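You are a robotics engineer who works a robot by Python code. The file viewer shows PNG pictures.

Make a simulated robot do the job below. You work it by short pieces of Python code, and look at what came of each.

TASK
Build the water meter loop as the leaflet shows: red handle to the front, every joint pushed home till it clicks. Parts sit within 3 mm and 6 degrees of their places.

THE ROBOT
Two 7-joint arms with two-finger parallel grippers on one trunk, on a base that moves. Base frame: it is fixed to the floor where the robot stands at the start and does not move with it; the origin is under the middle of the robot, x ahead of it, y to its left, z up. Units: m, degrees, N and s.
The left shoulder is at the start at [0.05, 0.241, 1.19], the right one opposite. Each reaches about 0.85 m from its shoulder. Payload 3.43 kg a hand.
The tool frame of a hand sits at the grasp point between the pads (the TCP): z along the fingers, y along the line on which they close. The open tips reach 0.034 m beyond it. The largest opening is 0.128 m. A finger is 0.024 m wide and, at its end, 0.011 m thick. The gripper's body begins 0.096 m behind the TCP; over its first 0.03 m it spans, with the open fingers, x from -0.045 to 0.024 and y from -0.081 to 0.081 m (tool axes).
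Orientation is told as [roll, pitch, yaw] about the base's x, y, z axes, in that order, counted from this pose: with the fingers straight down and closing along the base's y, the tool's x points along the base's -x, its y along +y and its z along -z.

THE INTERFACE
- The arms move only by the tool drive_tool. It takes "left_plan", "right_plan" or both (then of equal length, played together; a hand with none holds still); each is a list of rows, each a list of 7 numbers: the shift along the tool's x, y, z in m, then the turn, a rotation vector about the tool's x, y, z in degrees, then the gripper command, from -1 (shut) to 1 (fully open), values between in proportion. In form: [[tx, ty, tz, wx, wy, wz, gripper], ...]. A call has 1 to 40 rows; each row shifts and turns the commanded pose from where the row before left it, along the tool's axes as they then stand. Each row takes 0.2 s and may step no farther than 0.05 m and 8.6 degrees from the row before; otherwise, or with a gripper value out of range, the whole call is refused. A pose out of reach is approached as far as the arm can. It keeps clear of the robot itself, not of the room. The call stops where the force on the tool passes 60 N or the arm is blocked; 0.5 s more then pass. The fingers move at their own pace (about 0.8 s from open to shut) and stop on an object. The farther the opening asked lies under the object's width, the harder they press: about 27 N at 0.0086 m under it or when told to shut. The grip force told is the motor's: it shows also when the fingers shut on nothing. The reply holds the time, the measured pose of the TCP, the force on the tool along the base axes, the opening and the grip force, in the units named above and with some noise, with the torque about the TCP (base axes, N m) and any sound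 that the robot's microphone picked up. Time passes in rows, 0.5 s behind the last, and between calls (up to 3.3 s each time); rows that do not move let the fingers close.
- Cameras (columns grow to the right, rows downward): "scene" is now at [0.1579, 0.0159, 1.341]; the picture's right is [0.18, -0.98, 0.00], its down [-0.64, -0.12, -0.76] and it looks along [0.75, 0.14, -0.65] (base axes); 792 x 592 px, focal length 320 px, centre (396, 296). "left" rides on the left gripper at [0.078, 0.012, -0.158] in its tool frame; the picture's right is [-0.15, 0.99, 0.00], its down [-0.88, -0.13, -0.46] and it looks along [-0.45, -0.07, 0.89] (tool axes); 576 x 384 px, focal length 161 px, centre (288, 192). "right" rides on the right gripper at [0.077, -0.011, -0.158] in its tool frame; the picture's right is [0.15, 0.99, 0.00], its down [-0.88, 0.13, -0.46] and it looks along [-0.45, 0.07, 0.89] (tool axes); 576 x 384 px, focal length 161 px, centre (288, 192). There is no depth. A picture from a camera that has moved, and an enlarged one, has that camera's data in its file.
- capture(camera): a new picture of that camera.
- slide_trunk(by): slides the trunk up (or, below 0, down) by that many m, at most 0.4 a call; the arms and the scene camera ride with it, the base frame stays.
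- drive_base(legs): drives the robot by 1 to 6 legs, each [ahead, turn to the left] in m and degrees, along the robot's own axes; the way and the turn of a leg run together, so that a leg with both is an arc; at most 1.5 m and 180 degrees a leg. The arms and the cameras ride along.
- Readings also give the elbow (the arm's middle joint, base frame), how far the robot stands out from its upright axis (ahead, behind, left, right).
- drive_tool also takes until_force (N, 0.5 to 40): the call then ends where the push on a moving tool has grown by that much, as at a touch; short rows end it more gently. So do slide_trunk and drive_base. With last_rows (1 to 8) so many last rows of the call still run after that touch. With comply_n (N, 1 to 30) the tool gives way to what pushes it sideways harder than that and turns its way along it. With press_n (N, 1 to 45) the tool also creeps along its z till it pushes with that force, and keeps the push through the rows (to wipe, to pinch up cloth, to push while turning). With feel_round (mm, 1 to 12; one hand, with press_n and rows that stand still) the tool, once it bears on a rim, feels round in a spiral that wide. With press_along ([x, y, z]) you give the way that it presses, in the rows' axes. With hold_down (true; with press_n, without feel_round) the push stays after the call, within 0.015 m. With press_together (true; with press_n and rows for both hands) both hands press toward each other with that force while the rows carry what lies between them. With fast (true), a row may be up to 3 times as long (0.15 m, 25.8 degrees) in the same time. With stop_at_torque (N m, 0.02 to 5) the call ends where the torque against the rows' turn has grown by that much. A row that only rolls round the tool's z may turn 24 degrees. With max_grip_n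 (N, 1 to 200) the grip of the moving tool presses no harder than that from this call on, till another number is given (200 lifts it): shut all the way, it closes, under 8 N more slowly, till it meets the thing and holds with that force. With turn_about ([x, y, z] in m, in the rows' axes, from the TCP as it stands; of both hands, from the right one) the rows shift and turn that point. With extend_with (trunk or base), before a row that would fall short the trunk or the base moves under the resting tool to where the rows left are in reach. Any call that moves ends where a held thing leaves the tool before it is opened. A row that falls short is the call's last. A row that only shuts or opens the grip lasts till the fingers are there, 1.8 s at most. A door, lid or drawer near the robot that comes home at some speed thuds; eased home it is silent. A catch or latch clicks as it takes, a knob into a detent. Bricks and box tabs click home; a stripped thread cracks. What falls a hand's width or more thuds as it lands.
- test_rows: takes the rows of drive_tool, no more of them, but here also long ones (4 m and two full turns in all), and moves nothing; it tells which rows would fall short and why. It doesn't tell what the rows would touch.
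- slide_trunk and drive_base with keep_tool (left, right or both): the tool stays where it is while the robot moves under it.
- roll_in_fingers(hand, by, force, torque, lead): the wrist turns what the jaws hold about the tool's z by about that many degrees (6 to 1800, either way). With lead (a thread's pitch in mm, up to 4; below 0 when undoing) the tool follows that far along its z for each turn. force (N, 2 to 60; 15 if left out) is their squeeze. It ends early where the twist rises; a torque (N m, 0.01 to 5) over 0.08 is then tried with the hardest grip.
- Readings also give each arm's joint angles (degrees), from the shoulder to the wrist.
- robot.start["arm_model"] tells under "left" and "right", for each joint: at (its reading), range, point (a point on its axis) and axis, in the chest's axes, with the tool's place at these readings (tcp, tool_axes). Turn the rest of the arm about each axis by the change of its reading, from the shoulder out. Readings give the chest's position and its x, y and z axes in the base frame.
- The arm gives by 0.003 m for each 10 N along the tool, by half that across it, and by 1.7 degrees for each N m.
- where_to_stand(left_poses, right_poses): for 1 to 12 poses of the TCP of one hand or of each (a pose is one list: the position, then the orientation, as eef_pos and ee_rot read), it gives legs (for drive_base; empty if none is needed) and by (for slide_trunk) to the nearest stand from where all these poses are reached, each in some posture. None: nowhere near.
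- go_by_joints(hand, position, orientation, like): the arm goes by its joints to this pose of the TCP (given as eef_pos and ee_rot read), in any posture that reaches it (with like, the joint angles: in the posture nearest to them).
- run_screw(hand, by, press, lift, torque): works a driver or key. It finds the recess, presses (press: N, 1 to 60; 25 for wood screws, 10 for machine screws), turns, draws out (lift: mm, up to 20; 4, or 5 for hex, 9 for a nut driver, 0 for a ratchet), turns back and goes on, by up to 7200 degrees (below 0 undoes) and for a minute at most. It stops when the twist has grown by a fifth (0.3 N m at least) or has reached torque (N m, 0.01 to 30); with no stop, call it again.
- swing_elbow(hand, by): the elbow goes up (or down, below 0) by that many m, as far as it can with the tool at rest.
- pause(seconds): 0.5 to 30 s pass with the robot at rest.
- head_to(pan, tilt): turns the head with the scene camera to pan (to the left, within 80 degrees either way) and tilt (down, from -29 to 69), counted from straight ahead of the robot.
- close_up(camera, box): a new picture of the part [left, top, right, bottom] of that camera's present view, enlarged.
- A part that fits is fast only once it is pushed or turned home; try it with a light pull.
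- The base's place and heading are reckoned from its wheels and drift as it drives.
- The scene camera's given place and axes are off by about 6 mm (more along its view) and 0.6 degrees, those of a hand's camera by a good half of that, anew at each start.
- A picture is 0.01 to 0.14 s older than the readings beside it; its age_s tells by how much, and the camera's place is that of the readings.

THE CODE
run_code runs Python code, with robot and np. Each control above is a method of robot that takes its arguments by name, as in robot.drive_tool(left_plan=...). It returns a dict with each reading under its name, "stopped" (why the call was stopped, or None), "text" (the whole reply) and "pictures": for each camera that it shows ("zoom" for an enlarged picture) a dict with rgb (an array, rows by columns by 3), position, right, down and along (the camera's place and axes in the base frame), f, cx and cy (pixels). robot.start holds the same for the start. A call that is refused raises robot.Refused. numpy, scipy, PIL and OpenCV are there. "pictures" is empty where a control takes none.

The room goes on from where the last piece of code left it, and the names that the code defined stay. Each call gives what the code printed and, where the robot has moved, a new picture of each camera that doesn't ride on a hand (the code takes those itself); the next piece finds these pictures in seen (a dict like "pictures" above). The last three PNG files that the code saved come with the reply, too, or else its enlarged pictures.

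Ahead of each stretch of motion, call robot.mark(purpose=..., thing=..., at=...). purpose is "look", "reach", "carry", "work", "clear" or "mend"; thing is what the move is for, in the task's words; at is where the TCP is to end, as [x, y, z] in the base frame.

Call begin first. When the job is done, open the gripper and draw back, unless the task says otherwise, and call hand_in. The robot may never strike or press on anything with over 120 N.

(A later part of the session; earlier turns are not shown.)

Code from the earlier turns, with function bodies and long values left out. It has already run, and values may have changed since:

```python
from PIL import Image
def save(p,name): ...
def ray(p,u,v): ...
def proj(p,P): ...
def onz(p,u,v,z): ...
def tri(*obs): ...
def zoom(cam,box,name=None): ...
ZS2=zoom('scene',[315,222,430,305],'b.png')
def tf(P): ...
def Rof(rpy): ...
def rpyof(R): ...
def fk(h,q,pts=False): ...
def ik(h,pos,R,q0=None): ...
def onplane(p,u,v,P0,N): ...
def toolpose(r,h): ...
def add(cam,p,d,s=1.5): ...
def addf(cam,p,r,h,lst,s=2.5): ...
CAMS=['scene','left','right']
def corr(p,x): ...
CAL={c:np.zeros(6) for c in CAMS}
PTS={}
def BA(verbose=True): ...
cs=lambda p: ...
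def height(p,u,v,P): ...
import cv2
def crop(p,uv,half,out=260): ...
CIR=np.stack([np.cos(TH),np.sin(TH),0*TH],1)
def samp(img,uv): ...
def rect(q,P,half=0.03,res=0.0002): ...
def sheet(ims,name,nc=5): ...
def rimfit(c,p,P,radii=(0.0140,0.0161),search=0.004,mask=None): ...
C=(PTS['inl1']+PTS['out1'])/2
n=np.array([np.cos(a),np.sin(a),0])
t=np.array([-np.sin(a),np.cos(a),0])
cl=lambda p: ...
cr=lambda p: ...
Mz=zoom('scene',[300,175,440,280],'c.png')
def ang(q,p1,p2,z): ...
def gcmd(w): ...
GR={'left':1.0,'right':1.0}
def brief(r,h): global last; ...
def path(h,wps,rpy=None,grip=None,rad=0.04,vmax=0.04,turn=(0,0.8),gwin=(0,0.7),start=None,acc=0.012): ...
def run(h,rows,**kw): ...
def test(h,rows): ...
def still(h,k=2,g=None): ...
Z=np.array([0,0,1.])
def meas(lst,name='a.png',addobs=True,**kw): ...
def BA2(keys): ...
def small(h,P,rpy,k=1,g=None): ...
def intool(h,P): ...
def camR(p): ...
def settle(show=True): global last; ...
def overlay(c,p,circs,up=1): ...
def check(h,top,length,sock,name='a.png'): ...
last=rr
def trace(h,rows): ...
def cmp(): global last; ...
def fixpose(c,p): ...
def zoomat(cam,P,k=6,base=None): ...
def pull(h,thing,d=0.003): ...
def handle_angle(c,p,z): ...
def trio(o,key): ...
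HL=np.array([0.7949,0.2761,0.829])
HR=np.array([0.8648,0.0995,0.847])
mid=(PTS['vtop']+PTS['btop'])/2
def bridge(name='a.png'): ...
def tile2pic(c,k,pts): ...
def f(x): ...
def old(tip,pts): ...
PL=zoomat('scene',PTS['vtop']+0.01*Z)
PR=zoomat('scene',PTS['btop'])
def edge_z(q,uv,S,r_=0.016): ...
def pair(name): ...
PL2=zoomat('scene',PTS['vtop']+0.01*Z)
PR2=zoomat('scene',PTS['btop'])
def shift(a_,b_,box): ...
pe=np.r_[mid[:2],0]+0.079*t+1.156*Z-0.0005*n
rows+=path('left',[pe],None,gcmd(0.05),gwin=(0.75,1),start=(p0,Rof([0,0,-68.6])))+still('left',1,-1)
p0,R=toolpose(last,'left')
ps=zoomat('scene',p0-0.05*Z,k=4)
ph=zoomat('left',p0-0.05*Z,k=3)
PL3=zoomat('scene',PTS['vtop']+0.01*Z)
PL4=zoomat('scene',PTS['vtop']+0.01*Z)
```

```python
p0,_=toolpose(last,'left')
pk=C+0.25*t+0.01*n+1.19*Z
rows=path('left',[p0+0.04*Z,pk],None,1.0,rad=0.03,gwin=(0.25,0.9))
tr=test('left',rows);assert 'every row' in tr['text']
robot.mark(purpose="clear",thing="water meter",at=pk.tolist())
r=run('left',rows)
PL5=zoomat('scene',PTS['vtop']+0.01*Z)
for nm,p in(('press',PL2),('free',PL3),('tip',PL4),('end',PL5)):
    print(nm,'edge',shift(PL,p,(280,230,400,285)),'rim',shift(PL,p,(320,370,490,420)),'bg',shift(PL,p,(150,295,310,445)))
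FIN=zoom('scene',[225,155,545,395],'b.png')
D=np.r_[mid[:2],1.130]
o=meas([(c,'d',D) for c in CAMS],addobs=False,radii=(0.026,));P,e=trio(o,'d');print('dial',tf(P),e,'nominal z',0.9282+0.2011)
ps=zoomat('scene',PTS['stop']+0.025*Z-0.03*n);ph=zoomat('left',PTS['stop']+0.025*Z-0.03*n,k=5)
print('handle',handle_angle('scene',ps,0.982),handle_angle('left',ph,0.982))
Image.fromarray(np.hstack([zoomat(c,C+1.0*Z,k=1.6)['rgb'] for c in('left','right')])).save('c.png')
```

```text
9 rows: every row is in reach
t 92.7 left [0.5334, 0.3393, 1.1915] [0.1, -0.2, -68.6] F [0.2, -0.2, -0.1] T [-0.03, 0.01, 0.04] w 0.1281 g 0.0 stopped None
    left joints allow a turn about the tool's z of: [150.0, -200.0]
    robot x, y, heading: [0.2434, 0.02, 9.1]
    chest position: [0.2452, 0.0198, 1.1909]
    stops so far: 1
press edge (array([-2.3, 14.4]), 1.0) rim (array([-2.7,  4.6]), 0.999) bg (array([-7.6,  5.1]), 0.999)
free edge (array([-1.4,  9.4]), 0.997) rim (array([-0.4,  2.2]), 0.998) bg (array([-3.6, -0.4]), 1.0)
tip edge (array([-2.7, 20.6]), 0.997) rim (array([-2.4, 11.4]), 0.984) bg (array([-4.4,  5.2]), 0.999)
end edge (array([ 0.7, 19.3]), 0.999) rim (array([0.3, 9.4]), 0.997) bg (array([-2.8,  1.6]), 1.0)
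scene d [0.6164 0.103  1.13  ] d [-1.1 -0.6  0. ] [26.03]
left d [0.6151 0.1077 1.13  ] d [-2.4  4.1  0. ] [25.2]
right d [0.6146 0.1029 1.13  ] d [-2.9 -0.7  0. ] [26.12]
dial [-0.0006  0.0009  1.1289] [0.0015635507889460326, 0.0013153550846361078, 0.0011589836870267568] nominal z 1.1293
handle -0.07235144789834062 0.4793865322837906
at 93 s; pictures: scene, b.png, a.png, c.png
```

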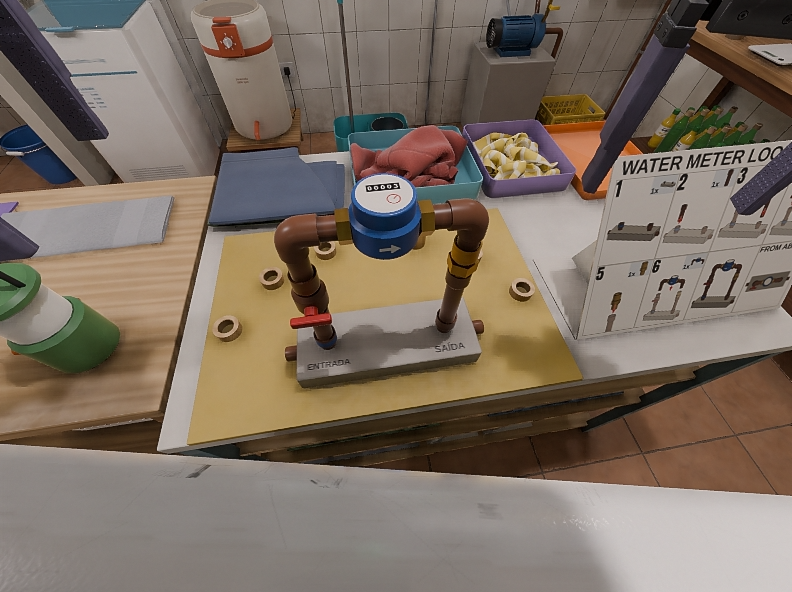

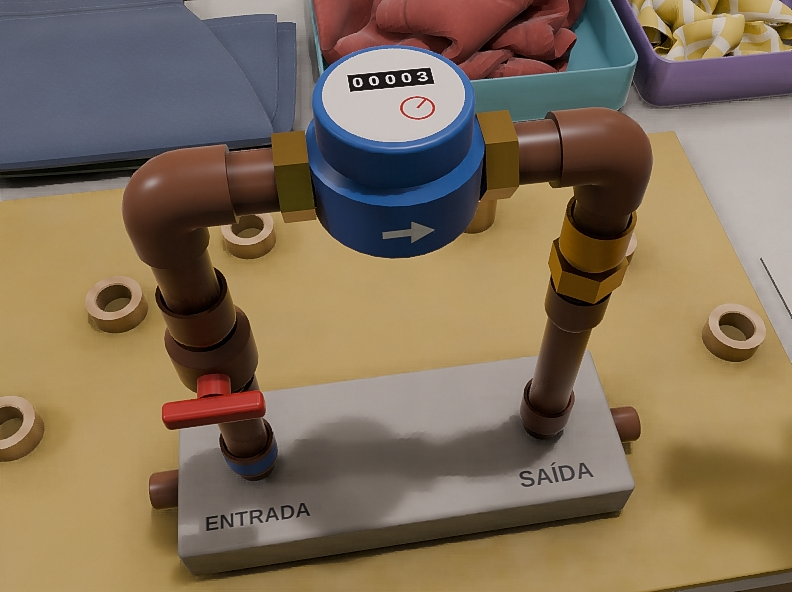

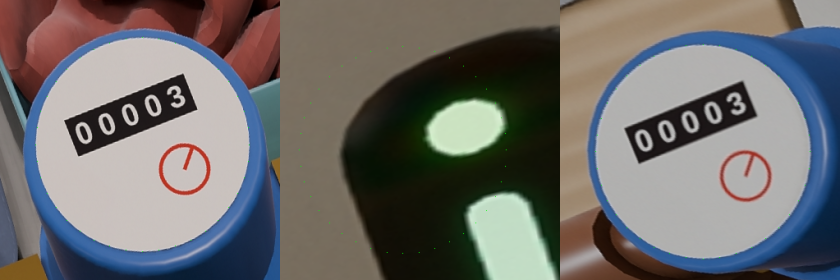

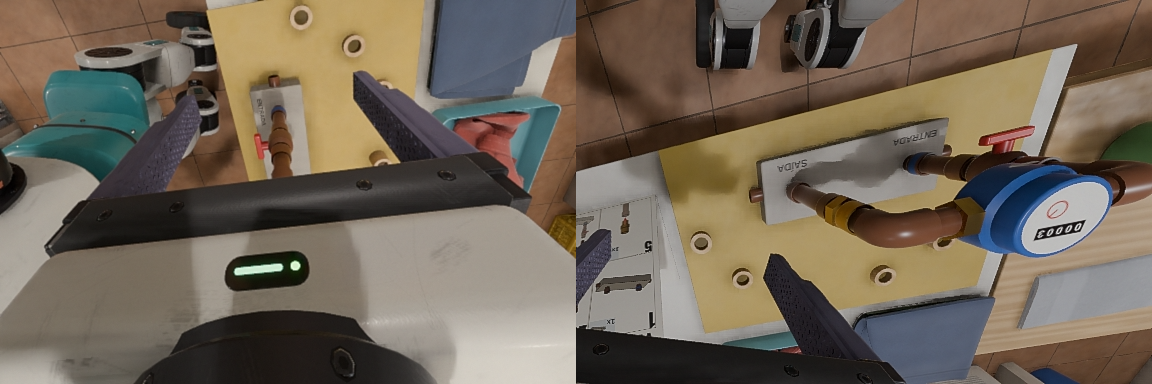

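```python
o2={k:v for k,v in o.items() if k[0]!='left'};P,e=trio(o2,'d');print('dial',tf(P),e)
ims=[];res={}
for k,P,cams in(('inl',PTS['inl1'],('scene','left','right')),('vtop',PTS['vtop'],('scene','left')),('out',PTS['out1'],('scene','right')),('btop',PTS['btop'],('scene','right'))):
    obs=[]
    for c in cams:
        p=zoomat(c,P);d=(p['position']-P)*[1,1,0];d/=np.linalg.norm(d)
        Pc,uv,rs,vis=rimfit(c,p,P,search=0.003,mask=CIR@d>-0.1);ims.append(vis);obs.append((corr(p,CAL[c]),*uv));print(k,c,tf(Pc),rs*1000)
    Q,e=tri(*obs);print('  ->',k,tf(Q),np.round(e,4))
sheet([(255*(i/255.)**0.7).astype(np.uint8) for i in ims],'a.png')
I=PTS['inl1'];circs=[(I,0.016,(0,255,0)),(I+0.070*Z,0.016,(0,255,0)),(I+0.112*Z,0.0215,(255,255,0)),(I+0.145*Z,0.016,(0,255,255))]
Image.fromarray(np.hstack([overlay('scene',zoomat('scene',I+0.09*Z),circs,1.5)[:,250:950],overlay('left',zoomat('left',I+0.09*Z),circs,888/384)[:,300:1000]])).save('b.png')
```

```text
dial [-0.0021 -0.0002  1.1308] [0.0004435701883329185, 0.0004435701883328477]
inl scene [-0.0006  0.0951  0.8867] [14.0667 16.1767]
inl left [0.0001 0.0965 0.8867] [14.0413 16.1475]
inl right [-0.0016  0.0963  0.8867] [14.0524 16.1602]
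  -> inl [-0.0006  0.096   0.8863] [0.0008 0.0008 0.001 ]
vtop scene [-0.0013  0.0946  1.0328] [14.0353 16.1406]
vtop left [-0.0007  0.0969  1.0328] [13.9307 16.0203]
  -> vtop [-0.0005  0.0952  1.0311] [0.0005 0.0005]
out scene [-0.0005 -0.0949  0.8865] [14.0614 16.1707]
out right [-0.0006 -0.094   0.8865] [14.0447 16.1515]
  -> out [-0.0011 -0.0945  0.8878] [0.0001 0.0001]
btop scene [ 0.0006 -0.0956  1.0506] [14.105  16.2207]
btop right [-0.0007 -0.0941  1.0506] [14.0642 16.1739]
  -> btop [-0.0012 -0.0949  1.0523] [0.0003 0.0003]
at 93 s; pictures: a.png, b.png
```

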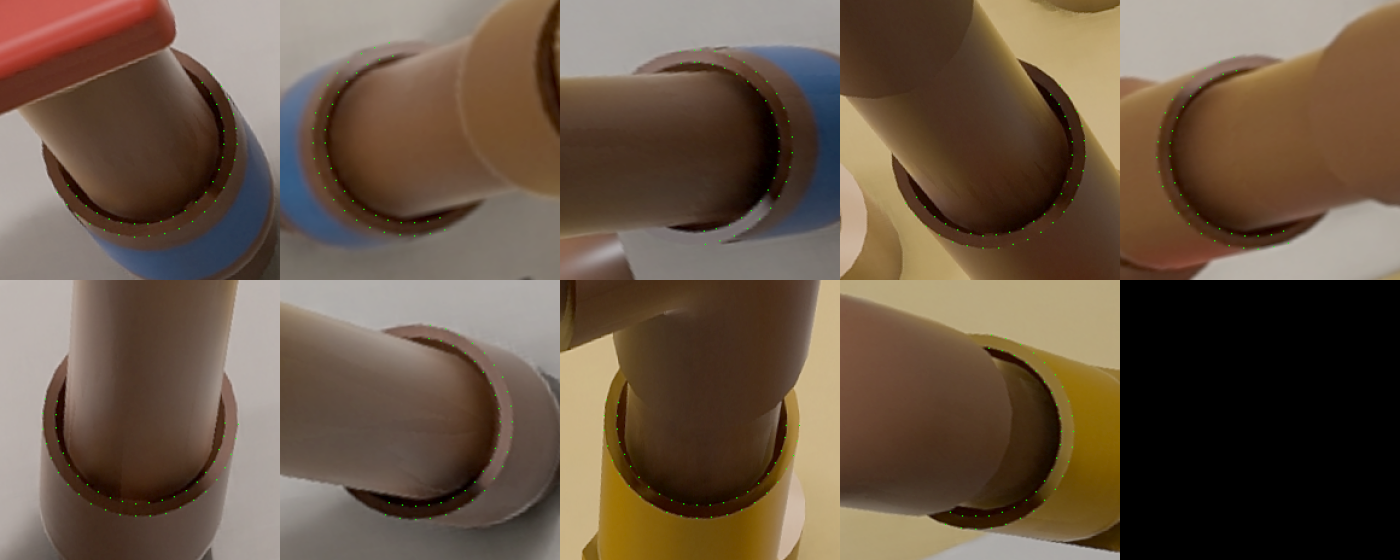

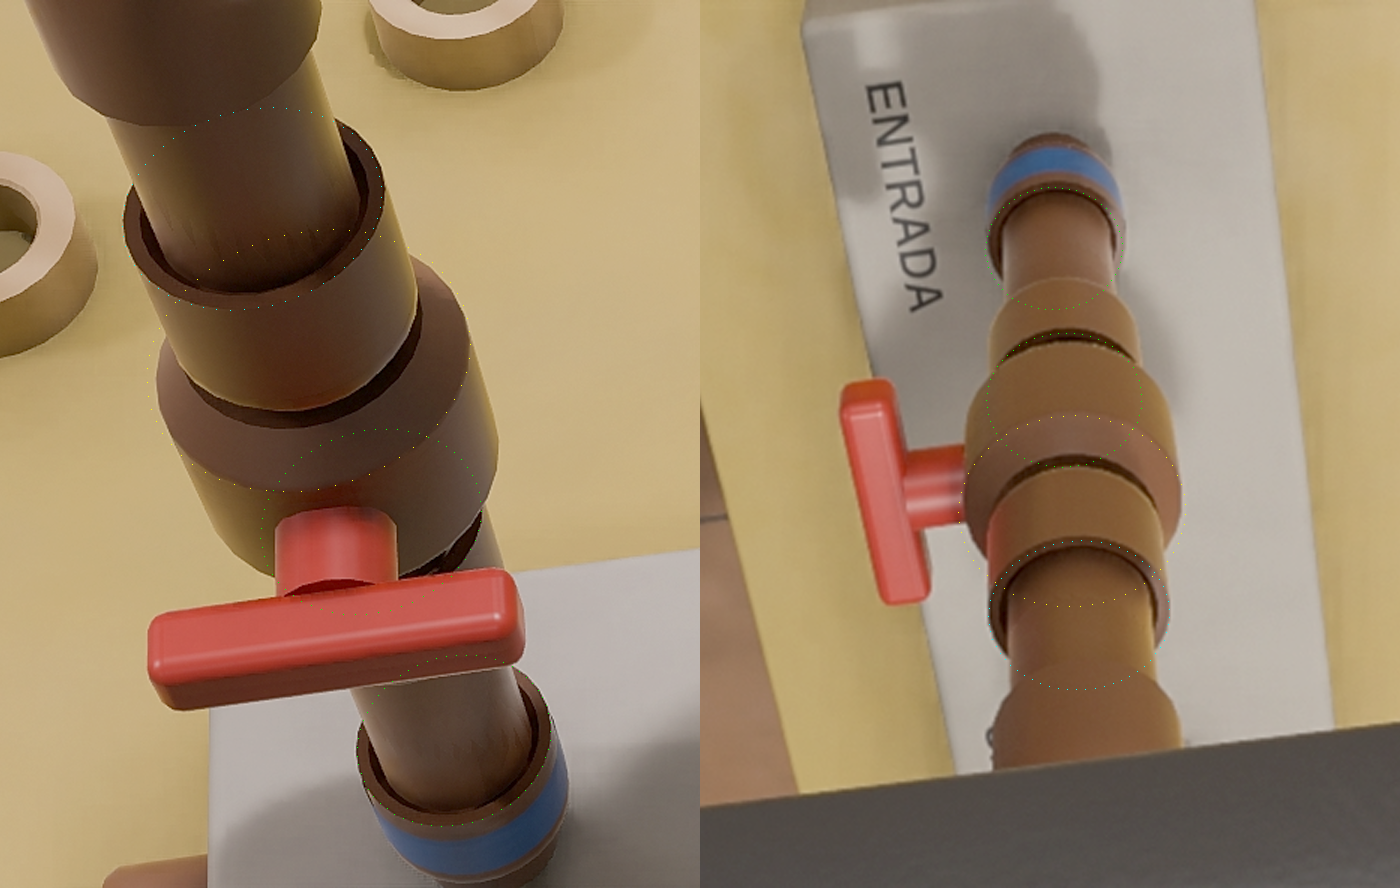

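Request:
hand_in()

```text
Handed in.
```

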